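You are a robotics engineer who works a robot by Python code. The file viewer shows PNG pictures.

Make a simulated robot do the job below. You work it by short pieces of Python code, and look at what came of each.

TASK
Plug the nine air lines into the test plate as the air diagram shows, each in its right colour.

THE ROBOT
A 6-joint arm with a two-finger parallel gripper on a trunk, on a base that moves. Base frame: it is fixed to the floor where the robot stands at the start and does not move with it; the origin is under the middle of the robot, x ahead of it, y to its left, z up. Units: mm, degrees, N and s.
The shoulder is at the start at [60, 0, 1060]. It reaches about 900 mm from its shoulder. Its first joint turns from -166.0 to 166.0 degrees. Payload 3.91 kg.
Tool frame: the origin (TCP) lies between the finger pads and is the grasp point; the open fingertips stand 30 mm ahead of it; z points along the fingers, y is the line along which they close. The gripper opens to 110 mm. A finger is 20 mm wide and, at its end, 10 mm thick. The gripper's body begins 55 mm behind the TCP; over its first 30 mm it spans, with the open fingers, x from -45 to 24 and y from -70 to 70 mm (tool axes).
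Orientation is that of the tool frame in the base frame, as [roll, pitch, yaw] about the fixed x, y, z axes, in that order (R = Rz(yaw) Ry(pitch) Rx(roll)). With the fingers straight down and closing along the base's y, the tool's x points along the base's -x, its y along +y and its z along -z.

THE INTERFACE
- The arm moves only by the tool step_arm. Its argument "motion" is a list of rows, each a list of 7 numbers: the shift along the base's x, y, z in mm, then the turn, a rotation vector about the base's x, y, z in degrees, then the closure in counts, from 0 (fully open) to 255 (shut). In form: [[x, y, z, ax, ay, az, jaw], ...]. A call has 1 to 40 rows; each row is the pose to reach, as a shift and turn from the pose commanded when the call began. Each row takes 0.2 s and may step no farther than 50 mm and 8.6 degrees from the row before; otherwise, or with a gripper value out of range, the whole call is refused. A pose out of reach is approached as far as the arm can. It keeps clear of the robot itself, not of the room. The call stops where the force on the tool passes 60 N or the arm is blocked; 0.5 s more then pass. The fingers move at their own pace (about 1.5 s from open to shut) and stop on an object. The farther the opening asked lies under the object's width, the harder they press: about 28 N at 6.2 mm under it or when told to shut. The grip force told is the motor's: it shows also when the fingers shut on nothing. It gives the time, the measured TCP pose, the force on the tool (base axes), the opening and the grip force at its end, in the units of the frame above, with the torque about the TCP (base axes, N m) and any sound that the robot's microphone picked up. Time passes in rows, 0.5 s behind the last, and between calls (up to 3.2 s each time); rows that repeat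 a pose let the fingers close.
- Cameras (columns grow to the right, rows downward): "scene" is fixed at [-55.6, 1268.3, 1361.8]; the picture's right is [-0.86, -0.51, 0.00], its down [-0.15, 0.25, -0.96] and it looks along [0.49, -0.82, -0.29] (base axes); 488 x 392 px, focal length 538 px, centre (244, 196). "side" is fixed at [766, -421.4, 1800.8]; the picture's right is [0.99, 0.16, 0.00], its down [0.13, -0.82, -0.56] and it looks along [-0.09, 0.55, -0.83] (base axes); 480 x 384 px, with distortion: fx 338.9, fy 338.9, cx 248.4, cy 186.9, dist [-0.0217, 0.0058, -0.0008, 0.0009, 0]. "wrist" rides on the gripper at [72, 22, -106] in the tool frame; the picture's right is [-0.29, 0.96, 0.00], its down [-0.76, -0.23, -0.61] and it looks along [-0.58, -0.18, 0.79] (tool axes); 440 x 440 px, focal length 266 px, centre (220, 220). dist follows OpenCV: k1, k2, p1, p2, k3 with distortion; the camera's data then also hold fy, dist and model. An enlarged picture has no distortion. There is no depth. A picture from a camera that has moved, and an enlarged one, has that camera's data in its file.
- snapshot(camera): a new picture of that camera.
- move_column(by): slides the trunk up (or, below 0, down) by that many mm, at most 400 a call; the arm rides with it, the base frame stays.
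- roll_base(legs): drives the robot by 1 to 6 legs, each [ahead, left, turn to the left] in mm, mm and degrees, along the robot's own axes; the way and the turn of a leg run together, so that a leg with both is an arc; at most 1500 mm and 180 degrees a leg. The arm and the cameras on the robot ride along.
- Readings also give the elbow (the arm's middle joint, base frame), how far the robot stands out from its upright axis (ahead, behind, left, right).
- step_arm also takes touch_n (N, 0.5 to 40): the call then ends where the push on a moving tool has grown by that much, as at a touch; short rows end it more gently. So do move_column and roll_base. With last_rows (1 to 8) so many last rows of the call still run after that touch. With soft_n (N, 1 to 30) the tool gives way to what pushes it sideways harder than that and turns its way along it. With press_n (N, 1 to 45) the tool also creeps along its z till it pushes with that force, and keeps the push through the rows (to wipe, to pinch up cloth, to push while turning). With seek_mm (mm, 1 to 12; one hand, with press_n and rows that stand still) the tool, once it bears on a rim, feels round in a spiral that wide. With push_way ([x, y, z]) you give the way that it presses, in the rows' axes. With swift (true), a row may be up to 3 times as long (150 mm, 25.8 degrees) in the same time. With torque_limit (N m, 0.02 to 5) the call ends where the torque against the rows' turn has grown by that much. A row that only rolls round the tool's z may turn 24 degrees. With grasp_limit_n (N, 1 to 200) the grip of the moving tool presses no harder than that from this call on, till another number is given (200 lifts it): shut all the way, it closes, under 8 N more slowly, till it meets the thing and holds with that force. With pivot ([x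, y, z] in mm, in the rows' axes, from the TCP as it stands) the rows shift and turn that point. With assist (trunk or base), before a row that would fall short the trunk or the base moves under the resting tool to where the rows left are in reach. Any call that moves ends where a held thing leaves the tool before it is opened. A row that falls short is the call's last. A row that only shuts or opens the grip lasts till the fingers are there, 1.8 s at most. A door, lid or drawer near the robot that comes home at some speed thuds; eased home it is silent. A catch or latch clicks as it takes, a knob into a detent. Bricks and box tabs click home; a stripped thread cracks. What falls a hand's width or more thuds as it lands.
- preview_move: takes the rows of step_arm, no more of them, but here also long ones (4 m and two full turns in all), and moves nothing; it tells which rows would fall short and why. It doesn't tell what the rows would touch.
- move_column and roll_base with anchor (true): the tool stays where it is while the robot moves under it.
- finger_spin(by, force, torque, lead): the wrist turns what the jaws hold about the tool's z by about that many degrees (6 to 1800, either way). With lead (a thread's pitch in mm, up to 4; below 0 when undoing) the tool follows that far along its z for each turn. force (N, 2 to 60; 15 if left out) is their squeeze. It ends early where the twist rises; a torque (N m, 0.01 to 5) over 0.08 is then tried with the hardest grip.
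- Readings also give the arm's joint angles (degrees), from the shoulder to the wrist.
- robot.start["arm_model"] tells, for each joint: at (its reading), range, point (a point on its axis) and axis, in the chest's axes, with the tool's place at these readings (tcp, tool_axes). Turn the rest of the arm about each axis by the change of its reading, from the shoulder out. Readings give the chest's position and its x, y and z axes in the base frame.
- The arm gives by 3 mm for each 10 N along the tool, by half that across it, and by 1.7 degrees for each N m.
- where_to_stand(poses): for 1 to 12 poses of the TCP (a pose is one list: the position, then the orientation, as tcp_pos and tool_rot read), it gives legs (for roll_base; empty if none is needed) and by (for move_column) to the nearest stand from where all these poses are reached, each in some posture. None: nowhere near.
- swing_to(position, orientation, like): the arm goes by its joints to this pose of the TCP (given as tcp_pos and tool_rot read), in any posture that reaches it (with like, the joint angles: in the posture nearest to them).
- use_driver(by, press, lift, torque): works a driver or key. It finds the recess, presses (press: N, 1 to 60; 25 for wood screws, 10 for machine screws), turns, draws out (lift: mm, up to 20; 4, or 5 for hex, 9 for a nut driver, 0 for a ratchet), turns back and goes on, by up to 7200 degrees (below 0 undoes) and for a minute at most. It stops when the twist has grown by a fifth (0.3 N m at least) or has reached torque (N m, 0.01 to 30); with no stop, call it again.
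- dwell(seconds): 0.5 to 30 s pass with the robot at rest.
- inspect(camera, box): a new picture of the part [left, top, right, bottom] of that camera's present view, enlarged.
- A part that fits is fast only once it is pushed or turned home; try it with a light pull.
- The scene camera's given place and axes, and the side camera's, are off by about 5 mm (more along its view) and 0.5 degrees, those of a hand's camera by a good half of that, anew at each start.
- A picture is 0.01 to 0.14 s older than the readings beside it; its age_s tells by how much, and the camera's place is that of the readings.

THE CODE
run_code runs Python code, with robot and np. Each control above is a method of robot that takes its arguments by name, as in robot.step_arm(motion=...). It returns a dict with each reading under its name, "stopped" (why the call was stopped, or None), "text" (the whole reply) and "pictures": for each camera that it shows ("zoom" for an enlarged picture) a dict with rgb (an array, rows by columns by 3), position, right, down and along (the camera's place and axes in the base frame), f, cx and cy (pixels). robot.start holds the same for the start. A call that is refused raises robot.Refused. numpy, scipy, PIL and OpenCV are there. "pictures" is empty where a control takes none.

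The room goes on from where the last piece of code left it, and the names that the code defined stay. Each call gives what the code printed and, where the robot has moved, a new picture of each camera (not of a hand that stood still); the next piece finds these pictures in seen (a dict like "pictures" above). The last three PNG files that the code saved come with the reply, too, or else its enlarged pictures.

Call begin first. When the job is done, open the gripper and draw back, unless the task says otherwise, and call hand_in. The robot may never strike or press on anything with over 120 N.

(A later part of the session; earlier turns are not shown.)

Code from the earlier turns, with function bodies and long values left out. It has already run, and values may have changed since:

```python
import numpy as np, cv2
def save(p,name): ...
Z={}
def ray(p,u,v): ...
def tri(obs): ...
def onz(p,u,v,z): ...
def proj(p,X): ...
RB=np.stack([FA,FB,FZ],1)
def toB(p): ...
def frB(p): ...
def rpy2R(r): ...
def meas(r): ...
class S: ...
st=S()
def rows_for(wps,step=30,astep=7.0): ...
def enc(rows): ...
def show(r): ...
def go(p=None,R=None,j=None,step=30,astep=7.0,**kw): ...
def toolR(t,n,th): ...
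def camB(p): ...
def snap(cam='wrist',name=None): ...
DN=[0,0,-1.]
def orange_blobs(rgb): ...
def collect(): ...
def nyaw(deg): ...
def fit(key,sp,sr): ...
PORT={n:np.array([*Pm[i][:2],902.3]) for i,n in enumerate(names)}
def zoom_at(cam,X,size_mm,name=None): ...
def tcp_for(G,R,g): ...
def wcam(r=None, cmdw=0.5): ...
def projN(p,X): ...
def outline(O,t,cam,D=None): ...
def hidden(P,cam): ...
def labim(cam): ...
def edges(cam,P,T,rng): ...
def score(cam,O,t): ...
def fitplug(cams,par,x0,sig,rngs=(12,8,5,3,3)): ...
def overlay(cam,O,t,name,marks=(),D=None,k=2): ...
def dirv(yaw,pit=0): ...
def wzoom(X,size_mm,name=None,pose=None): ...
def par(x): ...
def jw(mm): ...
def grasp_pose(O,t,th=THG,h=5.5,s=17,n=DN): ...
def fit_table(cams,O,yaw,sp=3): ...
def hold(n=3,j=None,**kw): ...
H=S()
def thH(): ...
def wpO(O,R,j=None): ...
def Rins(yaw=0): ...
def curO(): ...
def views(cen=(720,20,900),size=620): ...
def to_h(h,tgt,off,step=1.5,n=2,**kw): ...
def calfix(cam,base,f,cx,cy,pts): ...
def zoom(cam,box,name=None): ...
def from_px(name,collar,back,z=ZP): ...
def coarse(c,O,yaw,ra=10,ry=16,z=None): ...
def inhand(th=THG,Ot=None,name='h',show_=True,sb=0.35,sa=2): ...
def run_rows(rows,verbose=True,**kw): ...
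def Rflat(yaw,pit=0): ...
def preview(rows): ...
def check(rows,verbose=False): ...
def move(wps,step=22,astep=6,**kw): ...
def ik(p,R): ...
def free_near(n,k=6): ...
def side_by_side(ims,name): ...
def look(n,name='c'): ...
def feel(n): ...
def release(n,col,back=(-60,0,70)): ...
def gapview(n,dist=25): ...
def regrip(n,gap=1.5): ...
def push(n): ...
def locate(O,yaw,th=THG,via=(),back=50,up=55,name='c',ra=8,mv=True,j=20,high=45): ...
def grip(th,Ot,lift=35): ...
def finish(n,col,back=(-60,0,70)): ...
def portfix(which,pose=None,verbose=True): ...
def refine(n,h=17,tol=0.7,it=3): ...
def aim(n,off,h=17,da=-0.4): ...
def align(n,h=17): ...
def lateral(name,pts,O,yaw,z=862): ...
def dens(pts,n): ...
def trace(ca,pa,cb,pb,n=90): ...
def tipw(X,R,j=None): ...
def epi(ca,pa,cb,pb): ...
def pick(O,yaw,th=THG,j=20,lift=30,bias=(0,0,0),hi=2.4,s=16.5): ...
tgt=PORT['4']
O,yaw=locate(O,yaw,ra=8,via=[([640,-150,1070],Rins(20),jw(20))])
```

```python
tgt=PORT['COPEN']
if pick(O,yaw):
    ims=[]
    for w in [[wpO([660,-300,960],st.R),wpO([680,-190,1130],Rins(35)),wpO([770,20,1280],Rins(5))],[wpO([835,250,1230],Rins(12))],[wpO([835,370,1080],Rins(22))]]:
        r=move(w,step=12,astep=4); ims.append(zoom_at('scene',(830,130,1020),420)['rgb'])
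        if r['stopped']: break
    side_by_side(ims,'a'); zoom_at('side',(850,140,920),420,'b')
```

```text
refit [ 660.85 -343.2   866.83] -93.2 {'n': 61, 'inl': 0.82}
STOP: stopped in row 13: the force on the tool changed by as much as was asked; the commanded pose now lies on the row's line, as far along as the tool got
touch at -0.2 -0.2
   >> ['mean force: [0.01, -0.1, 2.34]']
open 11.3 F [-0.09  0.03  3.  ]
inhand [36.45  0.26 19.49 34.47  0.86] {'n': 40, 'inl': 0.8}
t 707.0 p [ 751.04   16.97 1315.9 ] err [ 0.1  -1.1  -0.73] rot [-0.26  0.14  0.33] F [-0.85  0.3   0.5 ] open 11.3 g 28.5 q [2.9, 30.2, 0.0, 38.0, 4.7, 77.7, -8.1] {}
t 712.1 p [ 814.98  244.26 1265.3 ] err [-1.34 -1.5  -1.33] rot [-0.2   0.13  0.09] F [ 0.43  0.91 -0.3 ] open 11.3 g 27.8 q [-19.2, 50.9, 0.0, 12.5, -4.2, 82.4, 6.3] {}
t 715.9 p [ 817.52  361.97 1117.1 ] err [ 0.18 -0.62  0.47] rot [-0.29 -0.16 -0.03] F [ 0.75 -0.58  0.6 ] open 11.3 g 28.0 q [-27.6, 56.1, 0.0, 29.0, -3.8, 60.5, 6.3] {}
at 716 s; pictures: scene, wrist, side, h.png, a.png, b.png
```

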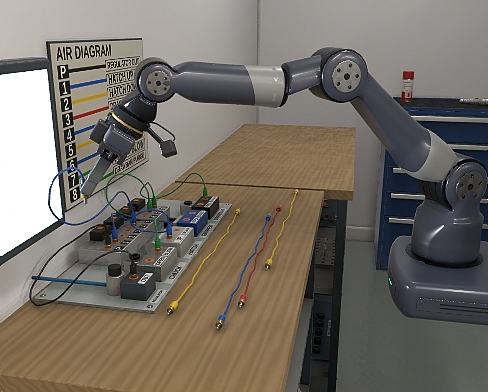

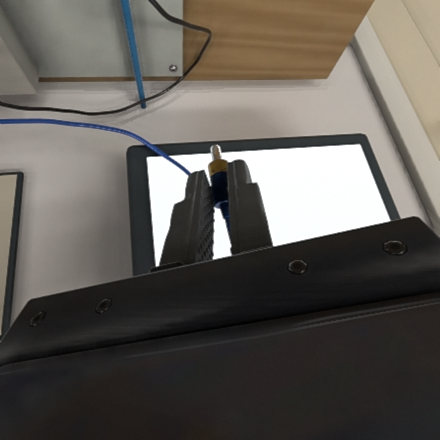

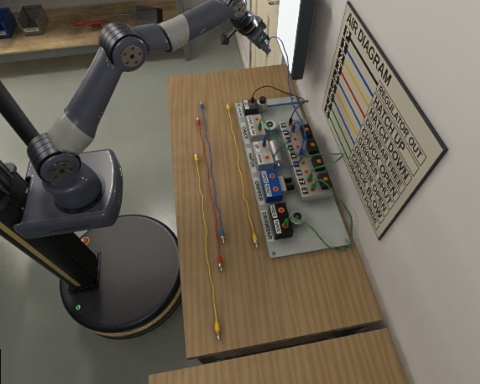

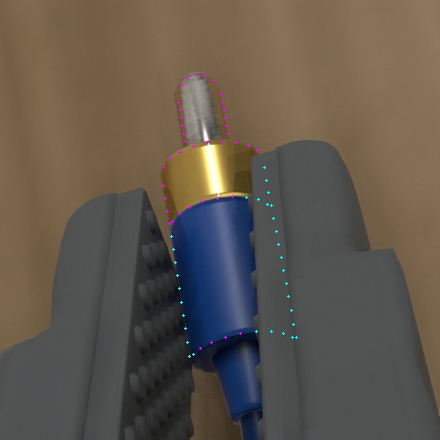

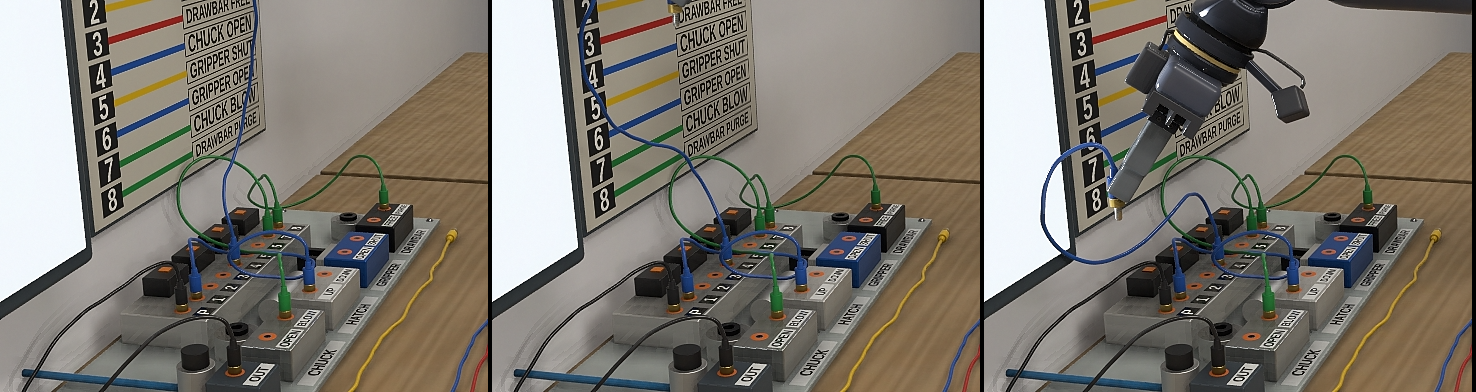

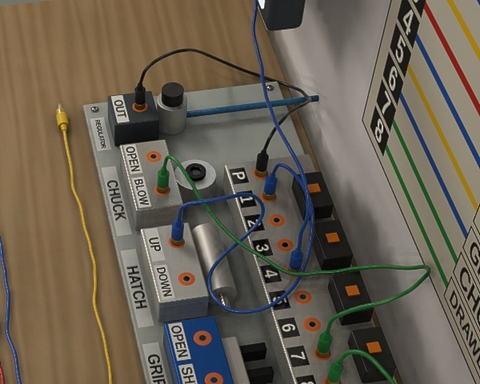

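```python
ims=[]
for w in [[wpO([845,330,1020],Rins(10))],[wpO([790,245,1010],Rins(0))],[wpO(tgt+[0,0,60],Rins(0)),wpO(tgt+[0,0,26],Rins(0))]]:
    r=move(w,step=10,astep=4); ims.append(zoom_at('scene',(850,150,960),320)['rgb'])
    if r['stopped']: break
side_by_side(ims,'a'); zoom_at('side',(850,140,920),420,'b')
align('COPEN')
```

```text
t 717.8 p [ 825.65  326.2  1056.1 ] err [-0.54 -0.22 -0.53] rot [-0.27  0.12  0.53] F [-0.57  0.2  -0.8 ] open 11.3 g 28.2 q [-26.3, 56.6, 0.0, 38.3, -11.4, 52.3, 20.1] {}
t 720.3 p [ 771.02  244.13 1046.4 ] err [ 0.17 -0.61 -0.23] rot [-0.25  0.26  0.33] F [ 0.19 -0.07 -0.4 ] open 11.3 g 28.3 q [-23.1, 43.7, 0.0, 63.2, -19.0, 42.5, 33.2] {}
t 722.6 p [754.08 232.84 965.7 ] err [-0.56 -1.07  0.77] rot [-0.33  0.16  0.27] F [0.21 1.2  0.2 ] open 11.3 g 28.4 q [-22.7, 47.1, 0.0, 72.8, -25.4, 30.4, 40.9] {}
inhand [36.71  0.01 19.35 35.84 -0.15] {'n': 40, 'inl': 0.9}
portfix ['COPEN'] [-1.2  -0.58 -0.58 -0.33  0.17  0.27] meas [-0.56 -1.07  0.77] res [ 0.  -0.1]
portfix [] [-0.04  0.36 -0.17 -0.17  0.17  0.39] meas [-0.04  0.36 -0.17] res []
portfix ['COPEN'] [-0.9  -0.42 -0.74 -0.17  0.27  0.39] meas [-0.31 -0.36  0.23] res [-0.  -0.1]
at 724 s; pictures: scene, wrist, side, a.png, b.png, c.png
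```

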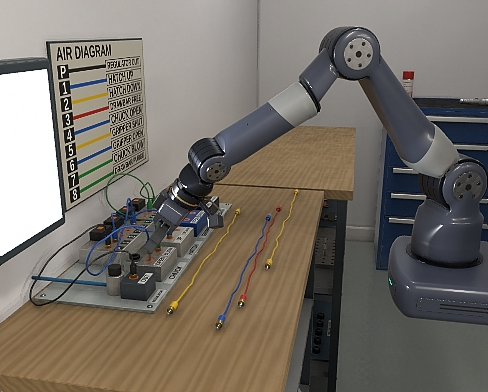

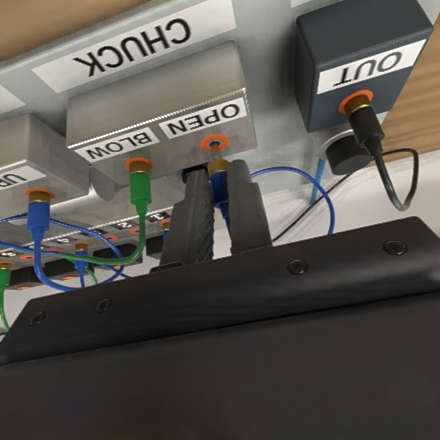

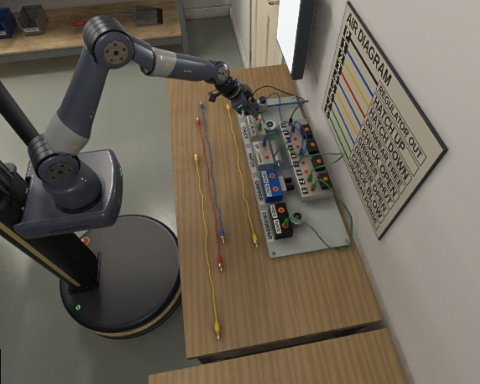

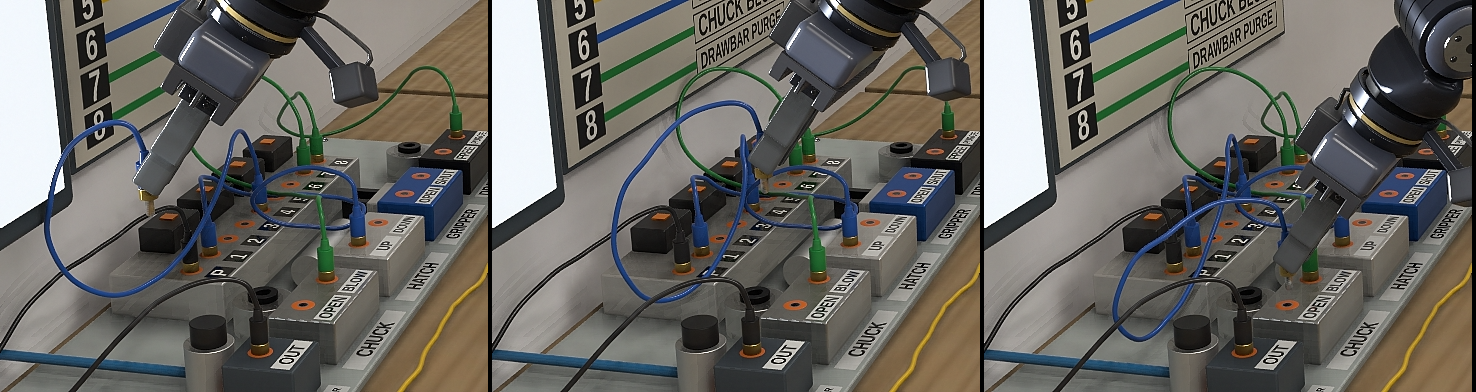

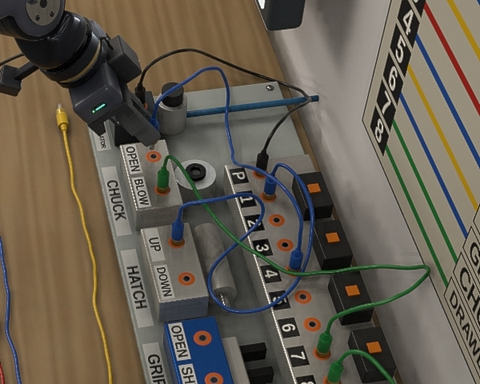

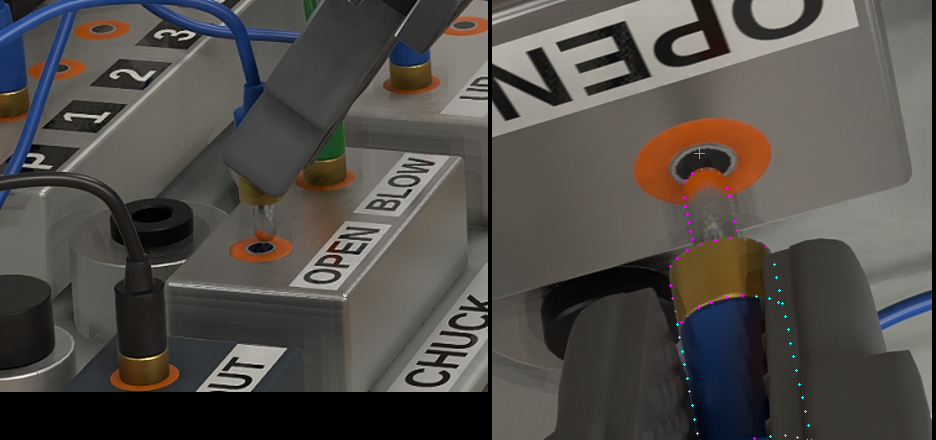

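```python
import inspect as _i
aim('COPEN',H.off+[-1.1,0,-0.6],16.5); look('COPEN')
finish('COPEN','blue')
go([640,100,1080],verbose=False,touch_n=5)
zoom_at('side',(860,70,920),300,'a'); zoom_at('scene',(860,70,940),220,'b')
```

```text
STOP: stopped in row 12: the force on the tool changed by as much as was asked; the commanded pose now lies on the row's line, as far along as the tool got
felt at h 10.3 F [-0.    1.49 -0.7 ]
   >> ['mean force: [-0.98, 0.56, 6.27]']
  cmd h 3.0 meas h 7.1 F [-0.16  1.65  7.6 ] open 11.3
   >> ['mean force: [-2.54, -1.02, 12.57]', 'heard: snap']
  cmd h -7.0 meas h 0.2 F [-3.07 -0.29 13.  ] open 11.3
   >> ['mean force: [-1.85, -1.15, 17.59]']
  cmd h -10.0 meas h 0.2 F [-2.51 -0.49 17.9 ] open 11.3
   >> ['mean force: [-2.54, 0.21, -4.13]']
  cmd h 2.5 meas h 0.3 F [-3.2   1.45 -4.4 ] open 11.3
   >> ['mean force: [-0.33, -1.18, 1.36]']
  cmd h -0.5 meas h 0.3 F [-0.53 -1.19  1.7 ] open 11.3
SEATED COPEN
   >> ['mean force: [-0.14, -0.39, 0.36]']
t 744.5 p [ 681.05  233.03 1035.1 ] err [-1.19 -1.36 -0.3 ] rot [-0.5   0.26  0.26] F [-0.88  0.52  0.  ] open 19.5 g 0.0 q [-26.4, 32.7, 0.0, 84.1, -26.3, 34.6, 43.9] {}
at 751 s; pictures: scene, wrist, side, d.png, a.png, b.png
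```

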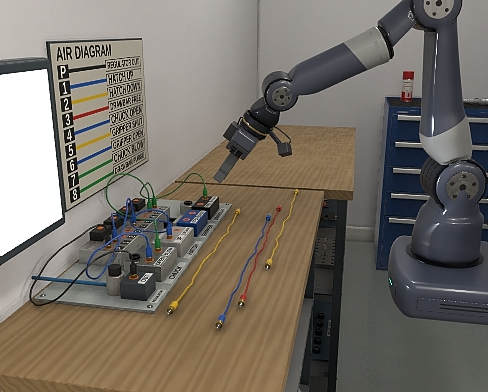

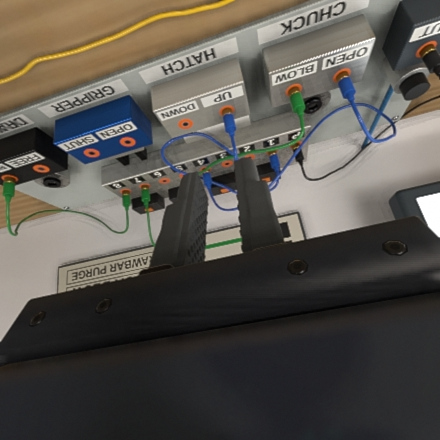

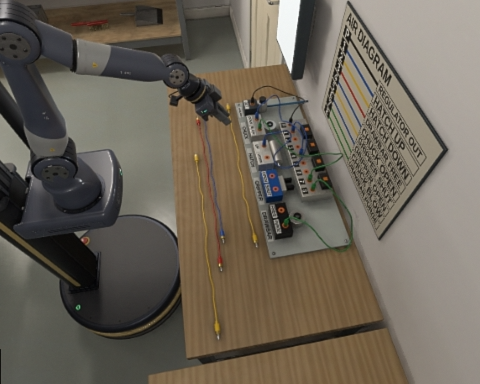

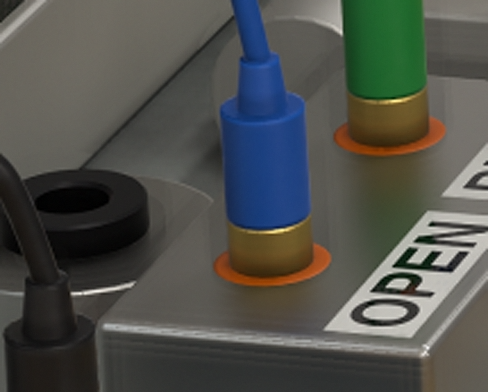

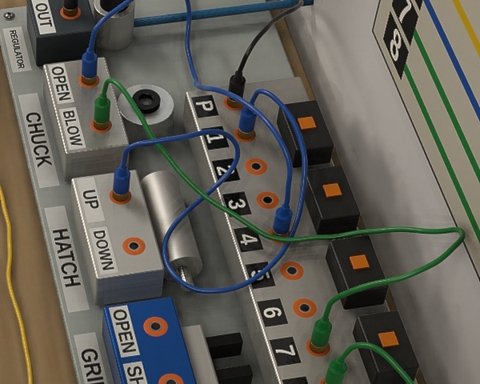

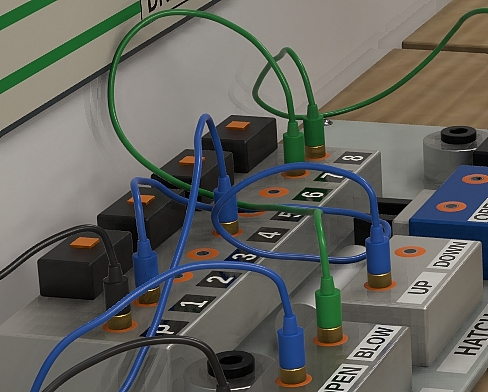

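```python
B4=trace(Z['a'],[(283,205),(290,170),(283,145),(262,120),(235,100),(205,88),(195,70),(187,25)],Z['b'],[(224,178),(215,130),(206,116),(197,145),(188,210),(172,280),(150,345),(125,390)])
print(B4[::7].round())
B1=trace(Z['a'],[(250,108),(262,91),(290,110),(305,160),(300,215),(280,255),(250,282),(205,291),(170,275),(168,235),(195,200),(225,175),(236,150),(215,132),(170,138),(130,148),(122,168)],Z['b'],[(142,238),(134,190),(145,182),(170,200),(205,207),(260,208),(330,210),(385,220),(385,238),(350,257),(290,260),(240,247),(214,218),(232,185),(285,166),(355,180),(378,228)])
print(B1[::6].round())
# measured pose carries a steady bias against the hand camera: use it as the prior
src=_i.getsource if False else None
MB=np.array([-0.9,0.4,-0.5])
_pf=portfix
def portfix(which,pose=None,verbose=True):
    keep=st.last; r=dict(keep); r['tcp_pos']=list(np.array(keep['tcp_pos'])+RB@MB); st.last=r
    try: return _pf(which,pose,verbose)
    finally: st.last=keep
views((680,0,880),760)
```

```text
[[888.  46. 937.]
 [889.  45. 954.]
 [890.  51. 967.]
 [889.  60. 977.]
 [886.  72. 983.]
 [881.  90. 979.]
 [876. 107. 976.]
 [870. 127. 968.]
 [866. 142. 959.]
 [864. 155. 949.]
 [862. 168. 938.]
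 [859. 184. 929.]
 [859. 198. 921.]
 [857. 221. 917.]
 [856. 243. 914.]
 [856. 264. 911.]]
[[889. 149. 937.]
 [905. 135. 957.]
 [916. 102. 948.]
 [912.  72. 933.]
 [901.  44. 919.]
 [880.  18. 910.]
 [857.   2. 905.]
 [824.  -4. 906.]
 [800.  22. 896.]
 [802.  57. 901.]
 [822.  81. 904.]
 [846.  95. 911.]
 [866. 109. 931.]
 [861.  97. 952.]
 [831. 104. 967.]
 [803. 100. 967.]
 [779. 106. 956.]]
at 751 s; pictures: a.png, b.png
```

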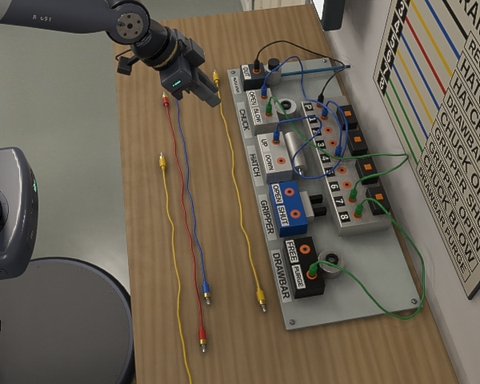

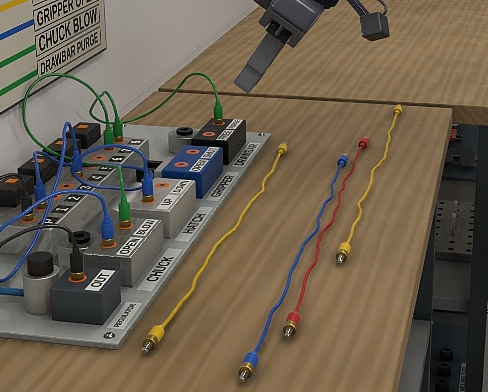

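```python
Rp=toolR([0,-1,0],DN,50)
def cornw(X,R,j=None): return (np.array(X,float)-R@np.array([-10,0,30.]),R,j)
move([([620,-60,1060],Rins(20),jw(1)),cornw([594,-232,930],Rp,jw(1)),cornw([594,-232,872],Rp)],step=25)
r=move([cornw([594,-232,857],Rp)],step=0.8,touch_n=1.5)
go(st.p+[0,0,0.7],verbose=False)
r=go(st.p+[-26,0,0],step=2,touch_n=4)
go(st.p+[4,0,0],step=2,verbose=False); go(st.p+[0,0,40],step=10,verbose=False)
O,yaw=locate([589,-204],-90,ra=5,high=10)
zoom_at('side',[580,-240,866],200,'a')
```

```text
t 756.9 p [ 594.03 -220.01  901.2 ] err [ 0.03  0.37 -0.21] rot [-0.  -0.   0.3] F [ 0.05 -0.76 -0.4 ] open 0.0 g 21.6 q [15.2, 47.9, 0.0, 89.9, -58.1, 47.0, -62.4] {}
STOP: stopped in row 17: the force on the tool changed by as much as was asked; the commanded pose now lies on the row's line, as far along as the tool got
t 760.7 p [ 594.4  -222.26  889.7 ] err [ 0.4  -1.89  0.  ] rot [-0.  -0.   0.3] F [-0.22  0.29  0.5 ] open 0.0 g 21.6 q [15.4, 49.3, 0.0, 89.8, -59.2, 46.2, -61.0] {}
t 764.8 p [ 568.75 -220.71  890.1 ] err [ 0.75 -0.33 -0.3 ] rot [ 0.   -0.08  0.36] F [-0.69  0.14 -0.1 ] open 0.0 g 21.6 q [16.2, 46.9, 0.0, 94.9, -62.0, 44.4, -57.9] {}
t 768.1 p [ 588.4  -117.87  938.4 ] err [-0.6   0.29 -3.  ] rot [-0.2   0.17 -0.05] F [0.45 0.37 0.2 ] open 19.7 g 0.1 q [-2.6, 45.9, 0.0, 94.2, -64.4, 65.5, -44.9] {}
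plug [ 589.81 -204.21  866.38] -90.2 {'n': 64, 'inl': 0.89}
at 768 s; pictures: scene, wrist, side, c.png, a.png
```

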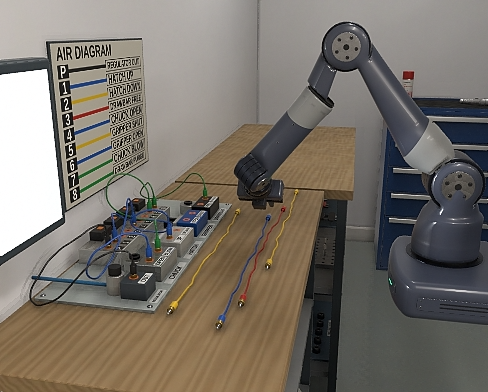

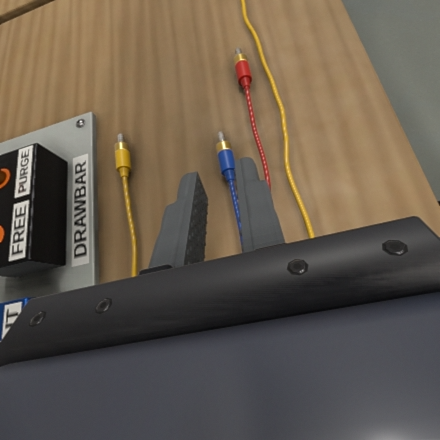

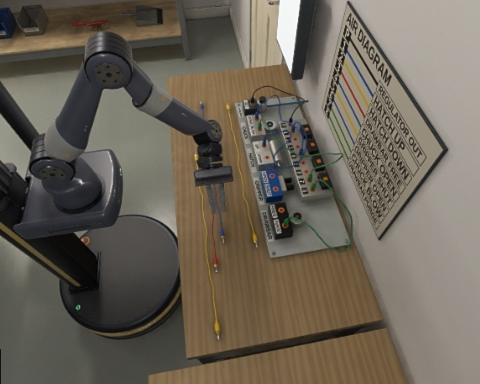

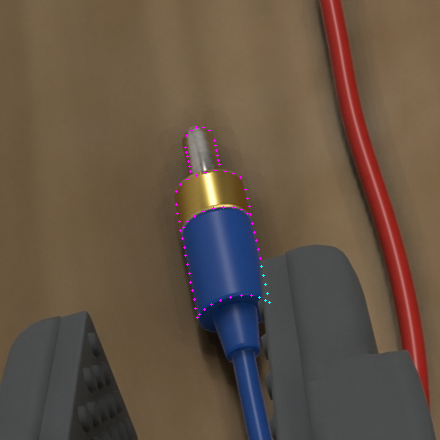

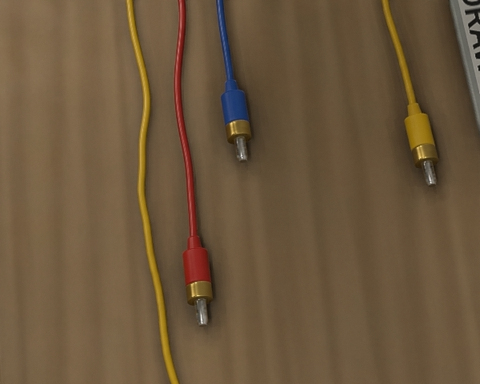

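```python
tgt=PORT['GOPEN']
if pick(O,yaw):
    r=move([wpO([600,-160,960],st.R),wpO([670,-90,1000],Rins(45)),wpO(tgt+[-10,-10,80],Rins(0)),wpO(tgt+[0,0,26],Rins(0))],step=12,astep=4)
    zoom_at('side',(680,130,880),640,'a')
    align('GOPEN')
```

```text
refit [ 589.03 -203.42  866.67] -90.3 {'n': 52, 'inl': 0.85}
STOP: stopped in row 12: the force on the tool changed by as much as was asked; the commanded pose now lies on the row's line, as far along as the tool got
touch at -0.5 -0.5
   >> ['mean force: [1.11, 0.59, 4.36]']
open 11.6 F [ 1.67 -0.38  4.7 ]
inhand [35.96  0.22 19.5  34.54  0.54] {'n': 39, 'inl': 0.85}
t 789.5 p [756.23 -25.6  963.6 ] err [ 0.54  1.   -0.81] rot [-0.08  0.24  0.14] F [-0.13 -0.06  0.1 ] open 11.5 g 28.0 q [6.6, 42.9, 0.0, 81.1, 10.1, 22.1, -15.1] {}
inhand [36.4  -0.18 19.52 36.14 -0.55] {'n': 40, 'inl': 0.97}
portfix ['GOPEN', 'GSHUT', 'DOWN', 'FREE'] [-1.17  0.56 -0.98 -0.1   0.25  0.15] meas [-0.36  1.4  -1.31] res [ 0.1  0.3 -0.1  0.2 -0.  -0.3 -0.1 -0.2]
portfix ['GOPEN', 'GSHUT', 'DOWN', 'FREE'] [-1.55 -0.13 -0.78 -0.08  0.24  0.15] meas [-2.13  0.7  -0.74] res [-0.  -0.1 -0.1  0.1 -0.   0.   0.1 -0. ]
portfix ['GSHUT', 'DOWN', 'FREE'] [-0.66 -0.29 -0.86 -0.1   0.25  0.15] meas [-0.01  0.91 -1.64] res [-0.2  0.2  0.1 -0.1 -0.  -0. ]
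at 791 s; pictures: scene, wrist, side, h.png, a.png, c.png
```

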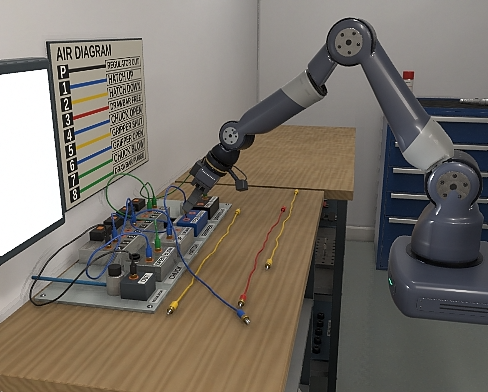

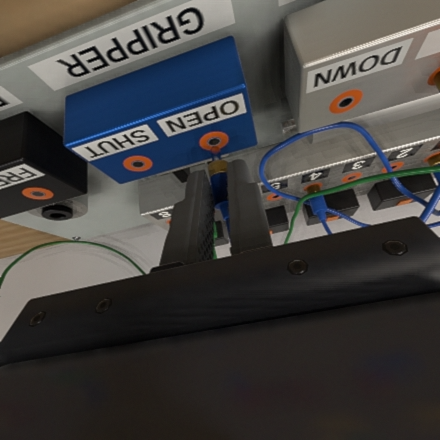

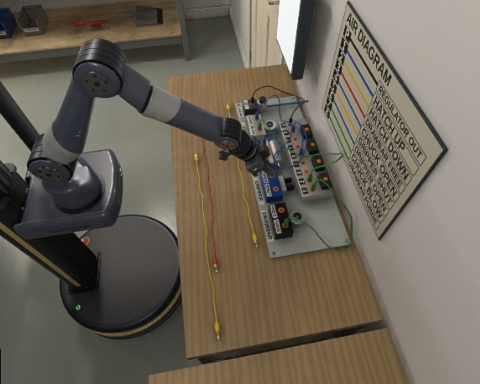

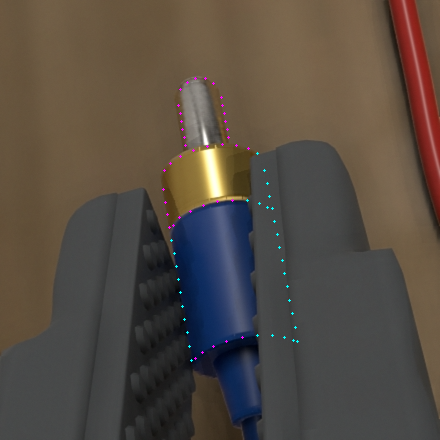

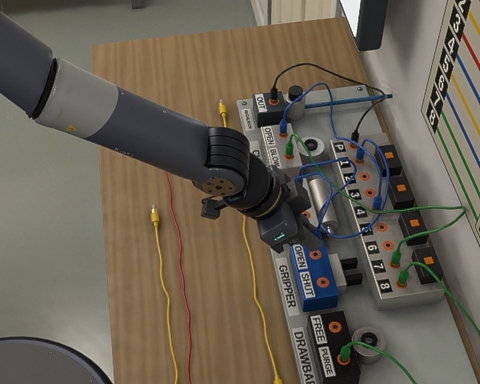

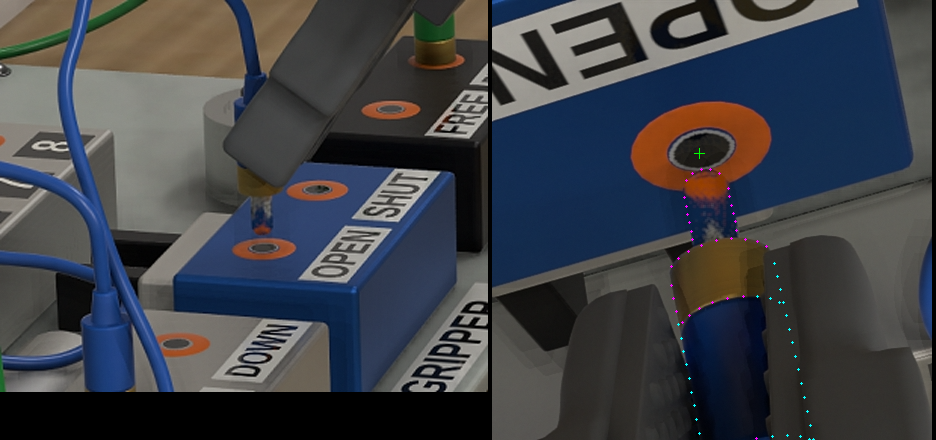

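```python
finish('GOPEN','blue')
go([620,-80,1080],verbose=False,touch_n=5)
zoom_at('side',(600,270,880),400,'a'); zoom_at('scene',(680,150,900),360,'b')
```

```text
STOP: stopped in row 13: the force on the tool changed by as much as was asked; the commanded pose now lies on the row's line, as far along as the tool got
felt at h 9.1 F [ 0.84 -0.62 -1.1 ]
   >> ['mean force: [1.43, 1.01, 4.92]']
  cmd h 3.0 meas h 6.5 F [ 2.4  -0.11  4.7 ] open 11.5
   >> ['mean force: [-1.07, 0.02, 11.72]', 'heard: snap']
  cmd h -7.0 meas h 0.3 F [-1.26  0.34 11.4 ] open 11.5
   >> ['mean force: [-2.44, -0.16, 17.53]']
  cmd h -10.0 meas h 0.2 F [-2.9  0.5 17.7] open 11.5
   >> ['mean force: [0.26, -0.22, -10.33]']
  cmd h 2.5 meas h 1.2 F [ -0.39  -0.5  -10.4 ] open 11.5
   >> ['mean force: [0.64, 0.94, -1.36]']
  cmd h -0.5 meas h 1.5 F [1.33 0.17 0.7 ] open 11.5
SEATED GOPEN
   >> ['mean force: [0.28, -0.06, 0.24]']
t 810.7 p [ 681.27  -27.59 1036.1 ] err [-1.17 -1.43  1.27] rot [-0.08  0.14  0.14] F [ 0.63 -0.33 -0.5 ] open 19.4 g 0.1 q [7.9, 26.9, 0.0, 92.9, 10.3, 26.4, -15.9] {}
at 815 s; pictures: scene, wrist, side, d.png, a.png, b.png
```

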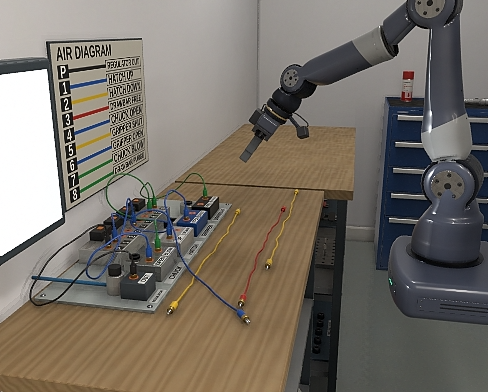

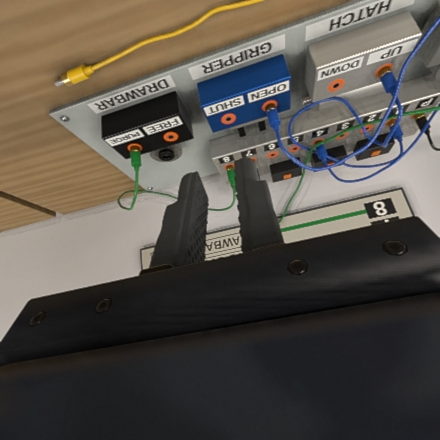

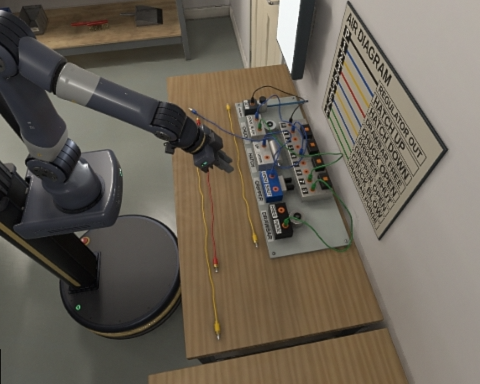

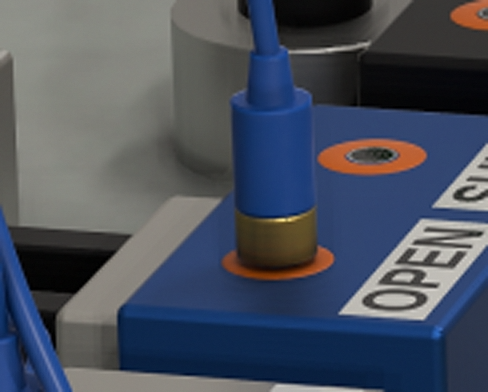

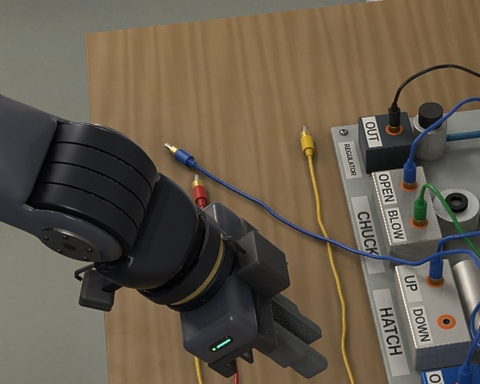

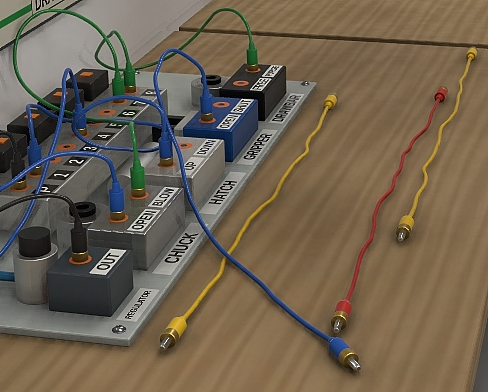

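```python
def push(n):
    tgt=PORT[n]; snapd=False
    for h in (3,-7,-10,-12.5,-15):
        r,hm,F=to_h(h,tgt,H.off,step=1.0,n=3); snapd|='snap' in r['text']
        if h==3 and hm>11.5: print('not going in'); to_h(17,tgt,H.off); return False
        if (snapd and F[2]>15) or F[2]>23: break
    hd=h
    for h in (-0.5,1.2,2.7,4.2):
        r,hm,F=to_h(h,tgt,H.off,n=3)
        if F[2]<-2.5: break
    ok=snapd and F[2]<-2.5
    to_h(hd,tgt,H.off,n=3); to_h(-2,tgt,H.off); print('SEATED' if ok else 'NOT SURE',n); return ok
def repress(n,col,gap=0.8,yaw=0):
    H.O0=np.array([4.26,0,40.77]); H.O,H.t=H.O0.copy(),np.array([np.sin(np.radians(35)),0,np.cos(np.radians(35))]); R=Rins(yaw); tgt=PORT[n]
    p=tgt+[0,0,gap]-R@H.O
    r=move([(p-R[:,2]*100+[0,0,10],R,jw(22)),(p-R[:,2]*35+[0,0,3],R,jw(22))],verbose=False,step=15)
    H.off=portfix(free_near(n)); p=p-H.off
    r=move([(p-R[:,2]*20,R,jw(22)),(p,R,jw(22))],step=5,touch_n=3)
    if r['stopped']: return False
    hold(4,255,verbose=False)
    for h in (-5,-8,-10.5,-13):
        r,hm,F=to_h(h,tgt,H.off,n=3)
        if F[2]>16: break
    to_h(-2,tgt,H.off); release(n,col); zoom_at('scene',tgt+[0,0,15],60,'d'); return True
Oa,ya=from_px('a',(174,151),(194,163)); print(Oa,ya)
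repress('GOPEN','blue')
```

```text
[537.97 365.44 866.5 ] 131.73857331715163
portfix ['GSHUT', 'DOWN', 'FREE'] [-1.36 -1.19 -0.25 -0.02 -0.    0.09] meas [-1.38 -0.13 -0.61] res [ 0.   0.2  0.   0.2 -0.1 -0.4]
t 819.9 p [756.49 -26.65 938.3 ] err [ 0.14 -1.46 -0.89] rot [-0.08 -0.    0.14] F [ 0.53 -0.29  0.  ] open 21.6 g 0.0 q [6.6, 45.4, 0.0, 82.2, 12.7, 17.9, -17.6] {}
   >> ['mean force: [0.27, -1.07, 0.03]']
   >> ['mean force: [-1.14, -1.1, 9.89]']
  cmd h -5.0 meas h 0.9 F [-1.46 -1.71 10.4 ] open 11.6
   >> ['mean force: [-1.8, -1.15, 13.17]']
  cmd h -8.0 meas h -0.9 F [-1.43 -0.13 13.2 ] open 11.6
   >> ['mean force: [-2.27, -1.11, 15.31]']
  cmd h -10.5 meas h -1.0 F [-2.16 -0.4  15.3 ] open 11.6
   >> ['mean force: [-3.52, -1.11, 20.67]']
  cmd h -13.0 meas h -1.0 F [-3.86 -0.12 20.8 ] open 11.6
   >> ['mean force: [1.4, -2.5, 0.62]']
  cmd h -2.0 meas h -1.0 F [ 0.77 -2.61  1.2 ] open 11.6
   >> ['mean force: [0.41, -0.7, 0.07]']
t 834.9 p [ 681.14  -24.37 1033.3 ] err [-0.88  0.83  1.43] rot [-0.25 -0.1   0.43] F [0.44 0.06 0.2 ] open 20.4 g 0.2 q [7.7, 26.9, 0.0, 93.8, 11.0, 24.7, -16.8] {}
at 835 s; pictures: scene, wrist, side, d.png
```

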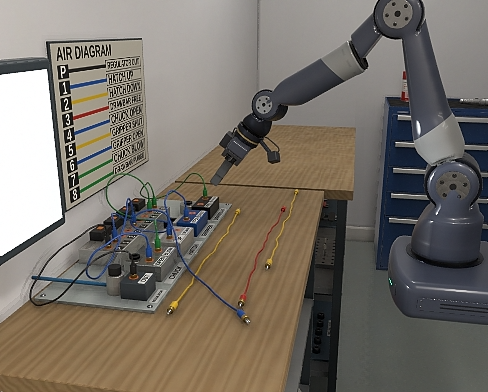

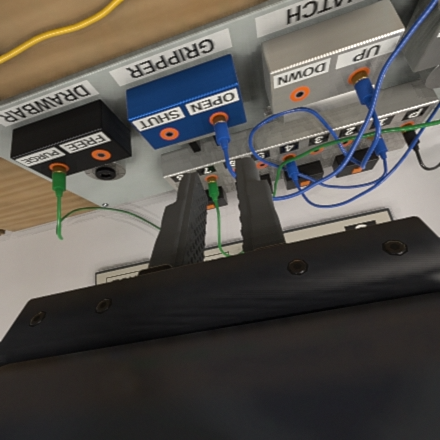

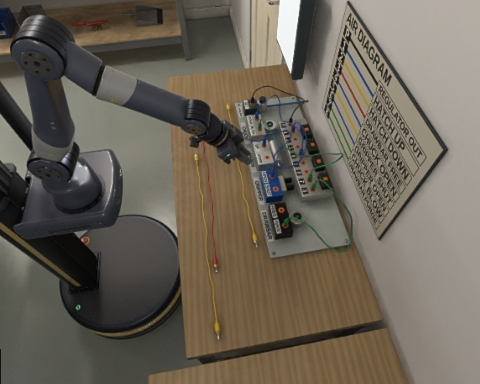

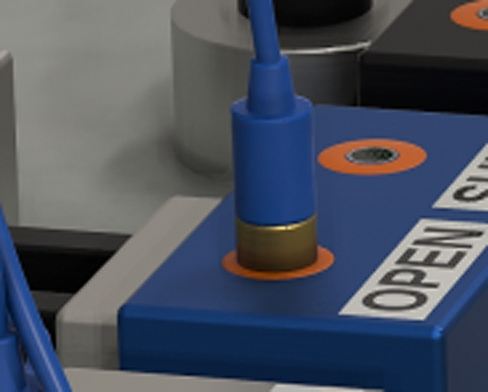

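```python
O,yaw=locate(Oa,ya,ra=8,via=[([640,-20,1080],st.R,jw(20)),([610,200,1090],toolR(DN,nyaw(-20),10),jw(20))],back=45,high=35)
```

```text
t 840.7 p [591.1  306.15 940.5 ] err [-0.69  1.03 -0.9 ] rot [ 0.   -0.    0.06] F [ 0.57 -0.2   0.5 ] open 20.4 g 0.0 q [-15.3, 60.3, 0.0, 62.4, 47.2, 90.0, 48.7] {}
plug [539.66 366.39 866.3 ] 127.8 {'n': 60, 'inl': 0.87}
at 841 s; pictures: scene, wrist, side, c.png
```

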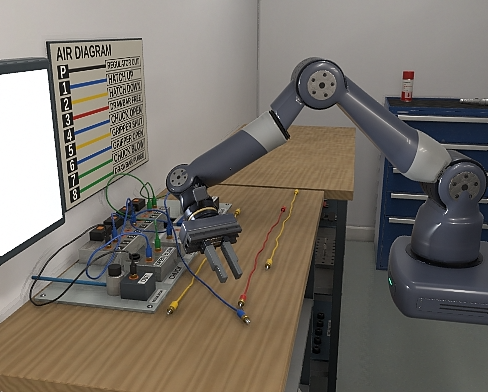

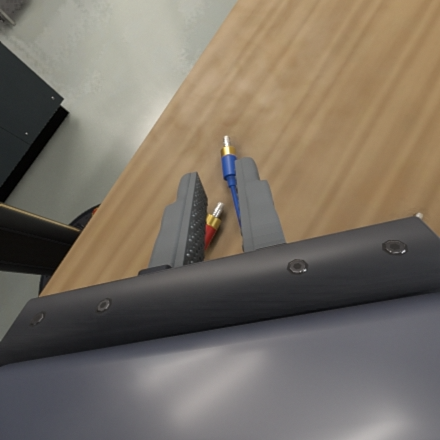

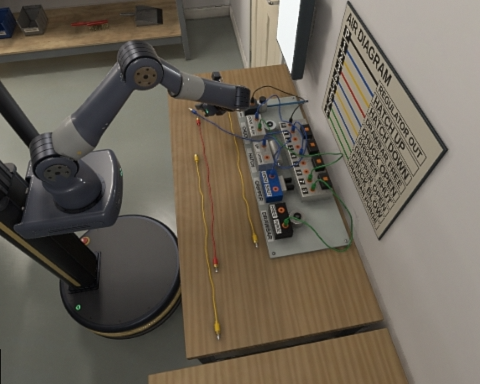

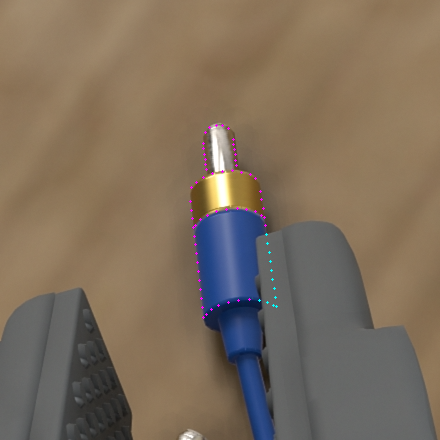

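```python
tgt=PORT['6']
if pick(O,yaw):
    ims=[]
    for w in [[wpO([565,320,960],st.R),wpO([640,220,1130],Rins(-30)),wpO([740,0,1275],Rins(0)),wpO([820,-230,1215],Rins(-15))],[wpO([835,-330,1080],Rins(-22))],[wpO([885,-170,1060],Rins(-8))],[wpO(tgt+[0,0,150],Rins(0))]]:
        r=move(w,step=12,astep=4); ims.append(zoom_at('scene',(850,-90,1020),380)['rgb'])
        if r['stopped']: break
    side_by_side(ims,'a'); zoom_at('side',(850,-100,920),420,'b')
```

```text
refit [539.66 366.94 865.94] 133.0 {'n': 36, 'inl': 0.58}
doubtful
at 844 s; pictures: scene, wrist, side, c.png
```

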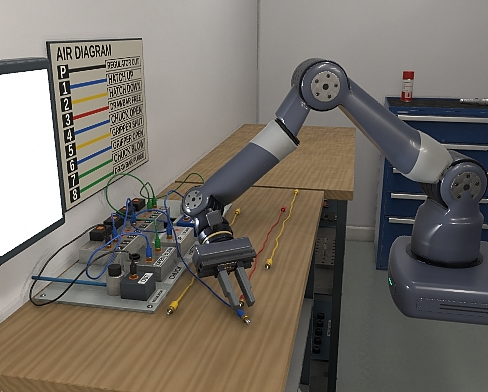

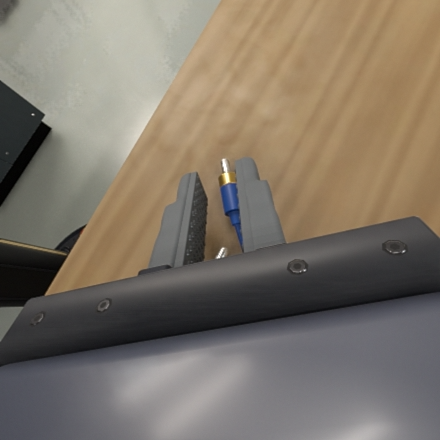

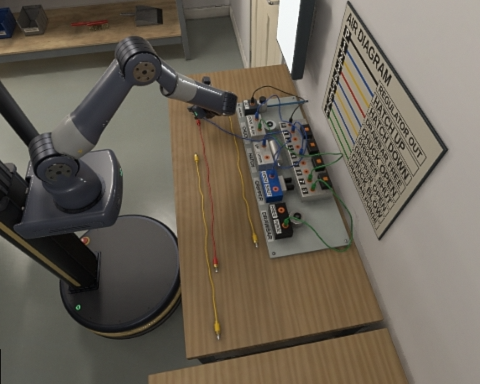

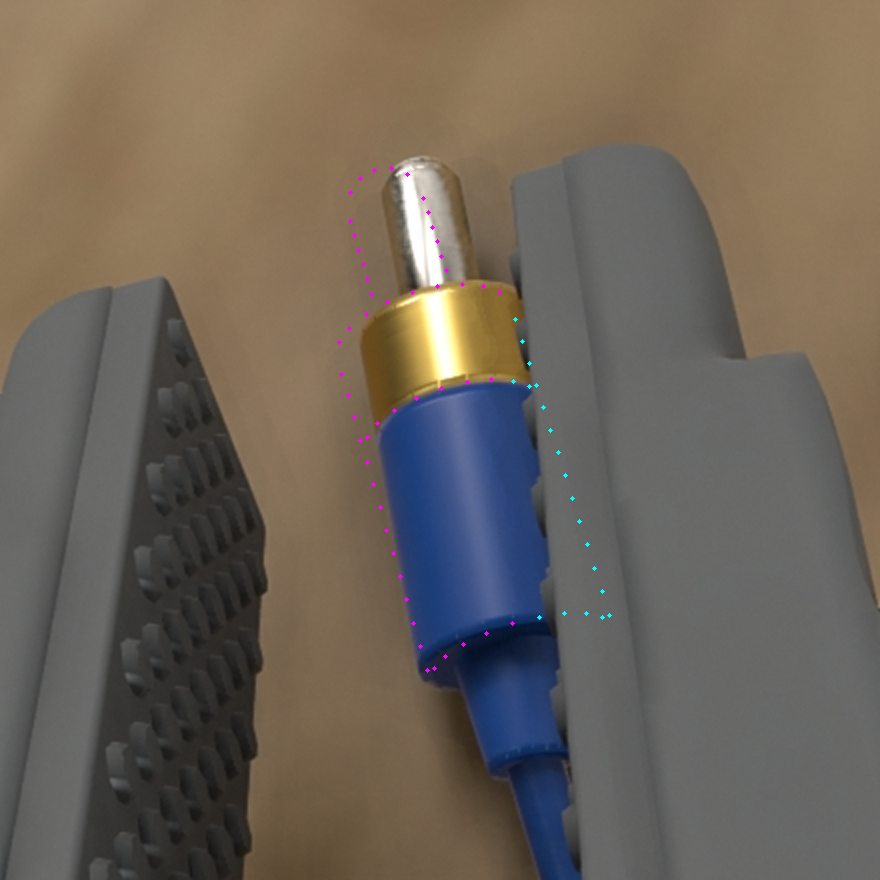

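```python
_ft=fit_table
def fit_table(cams,O,yaw,sp=3):
    X,y=coarse(cams[0],O,yaw,3,4)
    return _ft(cams,X,y,sp)
c=wzoom(np.array(O)-dirv(yaw)*8,62,None,(st.p.copy(),st.R.copy())); O,yaw,inf=fit_table([c],O,yaw,2); print(O,yaw,inf)
if inf['inl']>0.7 and pick(O,yaw):
    ims=[]
    for w in [[wpO([565,320,960],st.R),wpO([640,220,1130],Rins(-30)),wpO([740,0,1275],Rins(0)),wpO([820,-230,1215],Rins(-15))],[wpO([835,-330,1080],Rins(-22))],[wpO([885,-170,1060],Rins(-8))],[wpO(tgt+[0,0,150],Rins(0))]]:
        r=move(w,step=12,astep=4); ims.append(zoom_at('scene',(850,-90,1020),380)['rgb'])
        if r['stopped']: break
    side_by_side(ims,'a'); zoom_at('side',(850,-100,920),420,'b')
```

```text
[541.13 368.22 865.86] 126.94390426464422 {'n': 50, 'inl': 0.8}
refit [540.6  368.52 865.85] 126.5 {'n': 55, 'inl': 0.82}
STOP: stopped in row 16: the force on the tool changed by as much as was asked; the commanded pose now lies on the row's line, as far along as the tool got
touch at -0.9 -0.9
   >> ['mean force: [1.15, -0.09, 2.84]']
open 11.5 F [ 1.83 -0.22  3.1 ]
inhand [37.23 -0.36 19.3  38.41 -1.53] {'n': 40, 'inl': 0.8}
t 871.4 p [ 799.82 -224.25 1251.1 ] err [ 0.47 -0.16  0.08] rot [-0.2  -0.14 -0.02] F [-0.21  0.6  -0.3 ] open 11.5 g 28.1 q [23.0, 44.8, 0.0, 27.6, 5.3, 69.3, -8.3] {}
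t 874.8 p [ 814.5  -321.21 1115.6 ] err [-0.72  0.41 -0.42] rot [ 0.11 -0.14  0.32] F [-0.67 -0.08 -0.2 ] open 11.5 g 28.3 q [29.4, 55.6, 0.0, 31.6, 5.9, 54.6, -9.4] {}
t 878.1 p [ 863.91 -165.79 1095.5 ] err [ 0.13  0.86 -0.52] rot [-0.06  0.12  0.24] F [0.16 0.16 0.1 ] open 11.5 g 28.2 q [17.1, 53.3, 0.0, 39.1, 7.5, 49.8, -12.2] {}
t 881.0 p [ 866.87  -27.12 1087.6 ] err [-0.64  1.38 -0.72] rot [-0.16 -0.09  0.08] F [-0.28  0.1  -0.8 ] open 11.5 g 27.8 q [5.6, 49.2, 0.0, 47.8, 4.9, 44.6, -8.2] {}
at 881 s; pictures: scene, wrist, side, h.png, a.png, b.png
```

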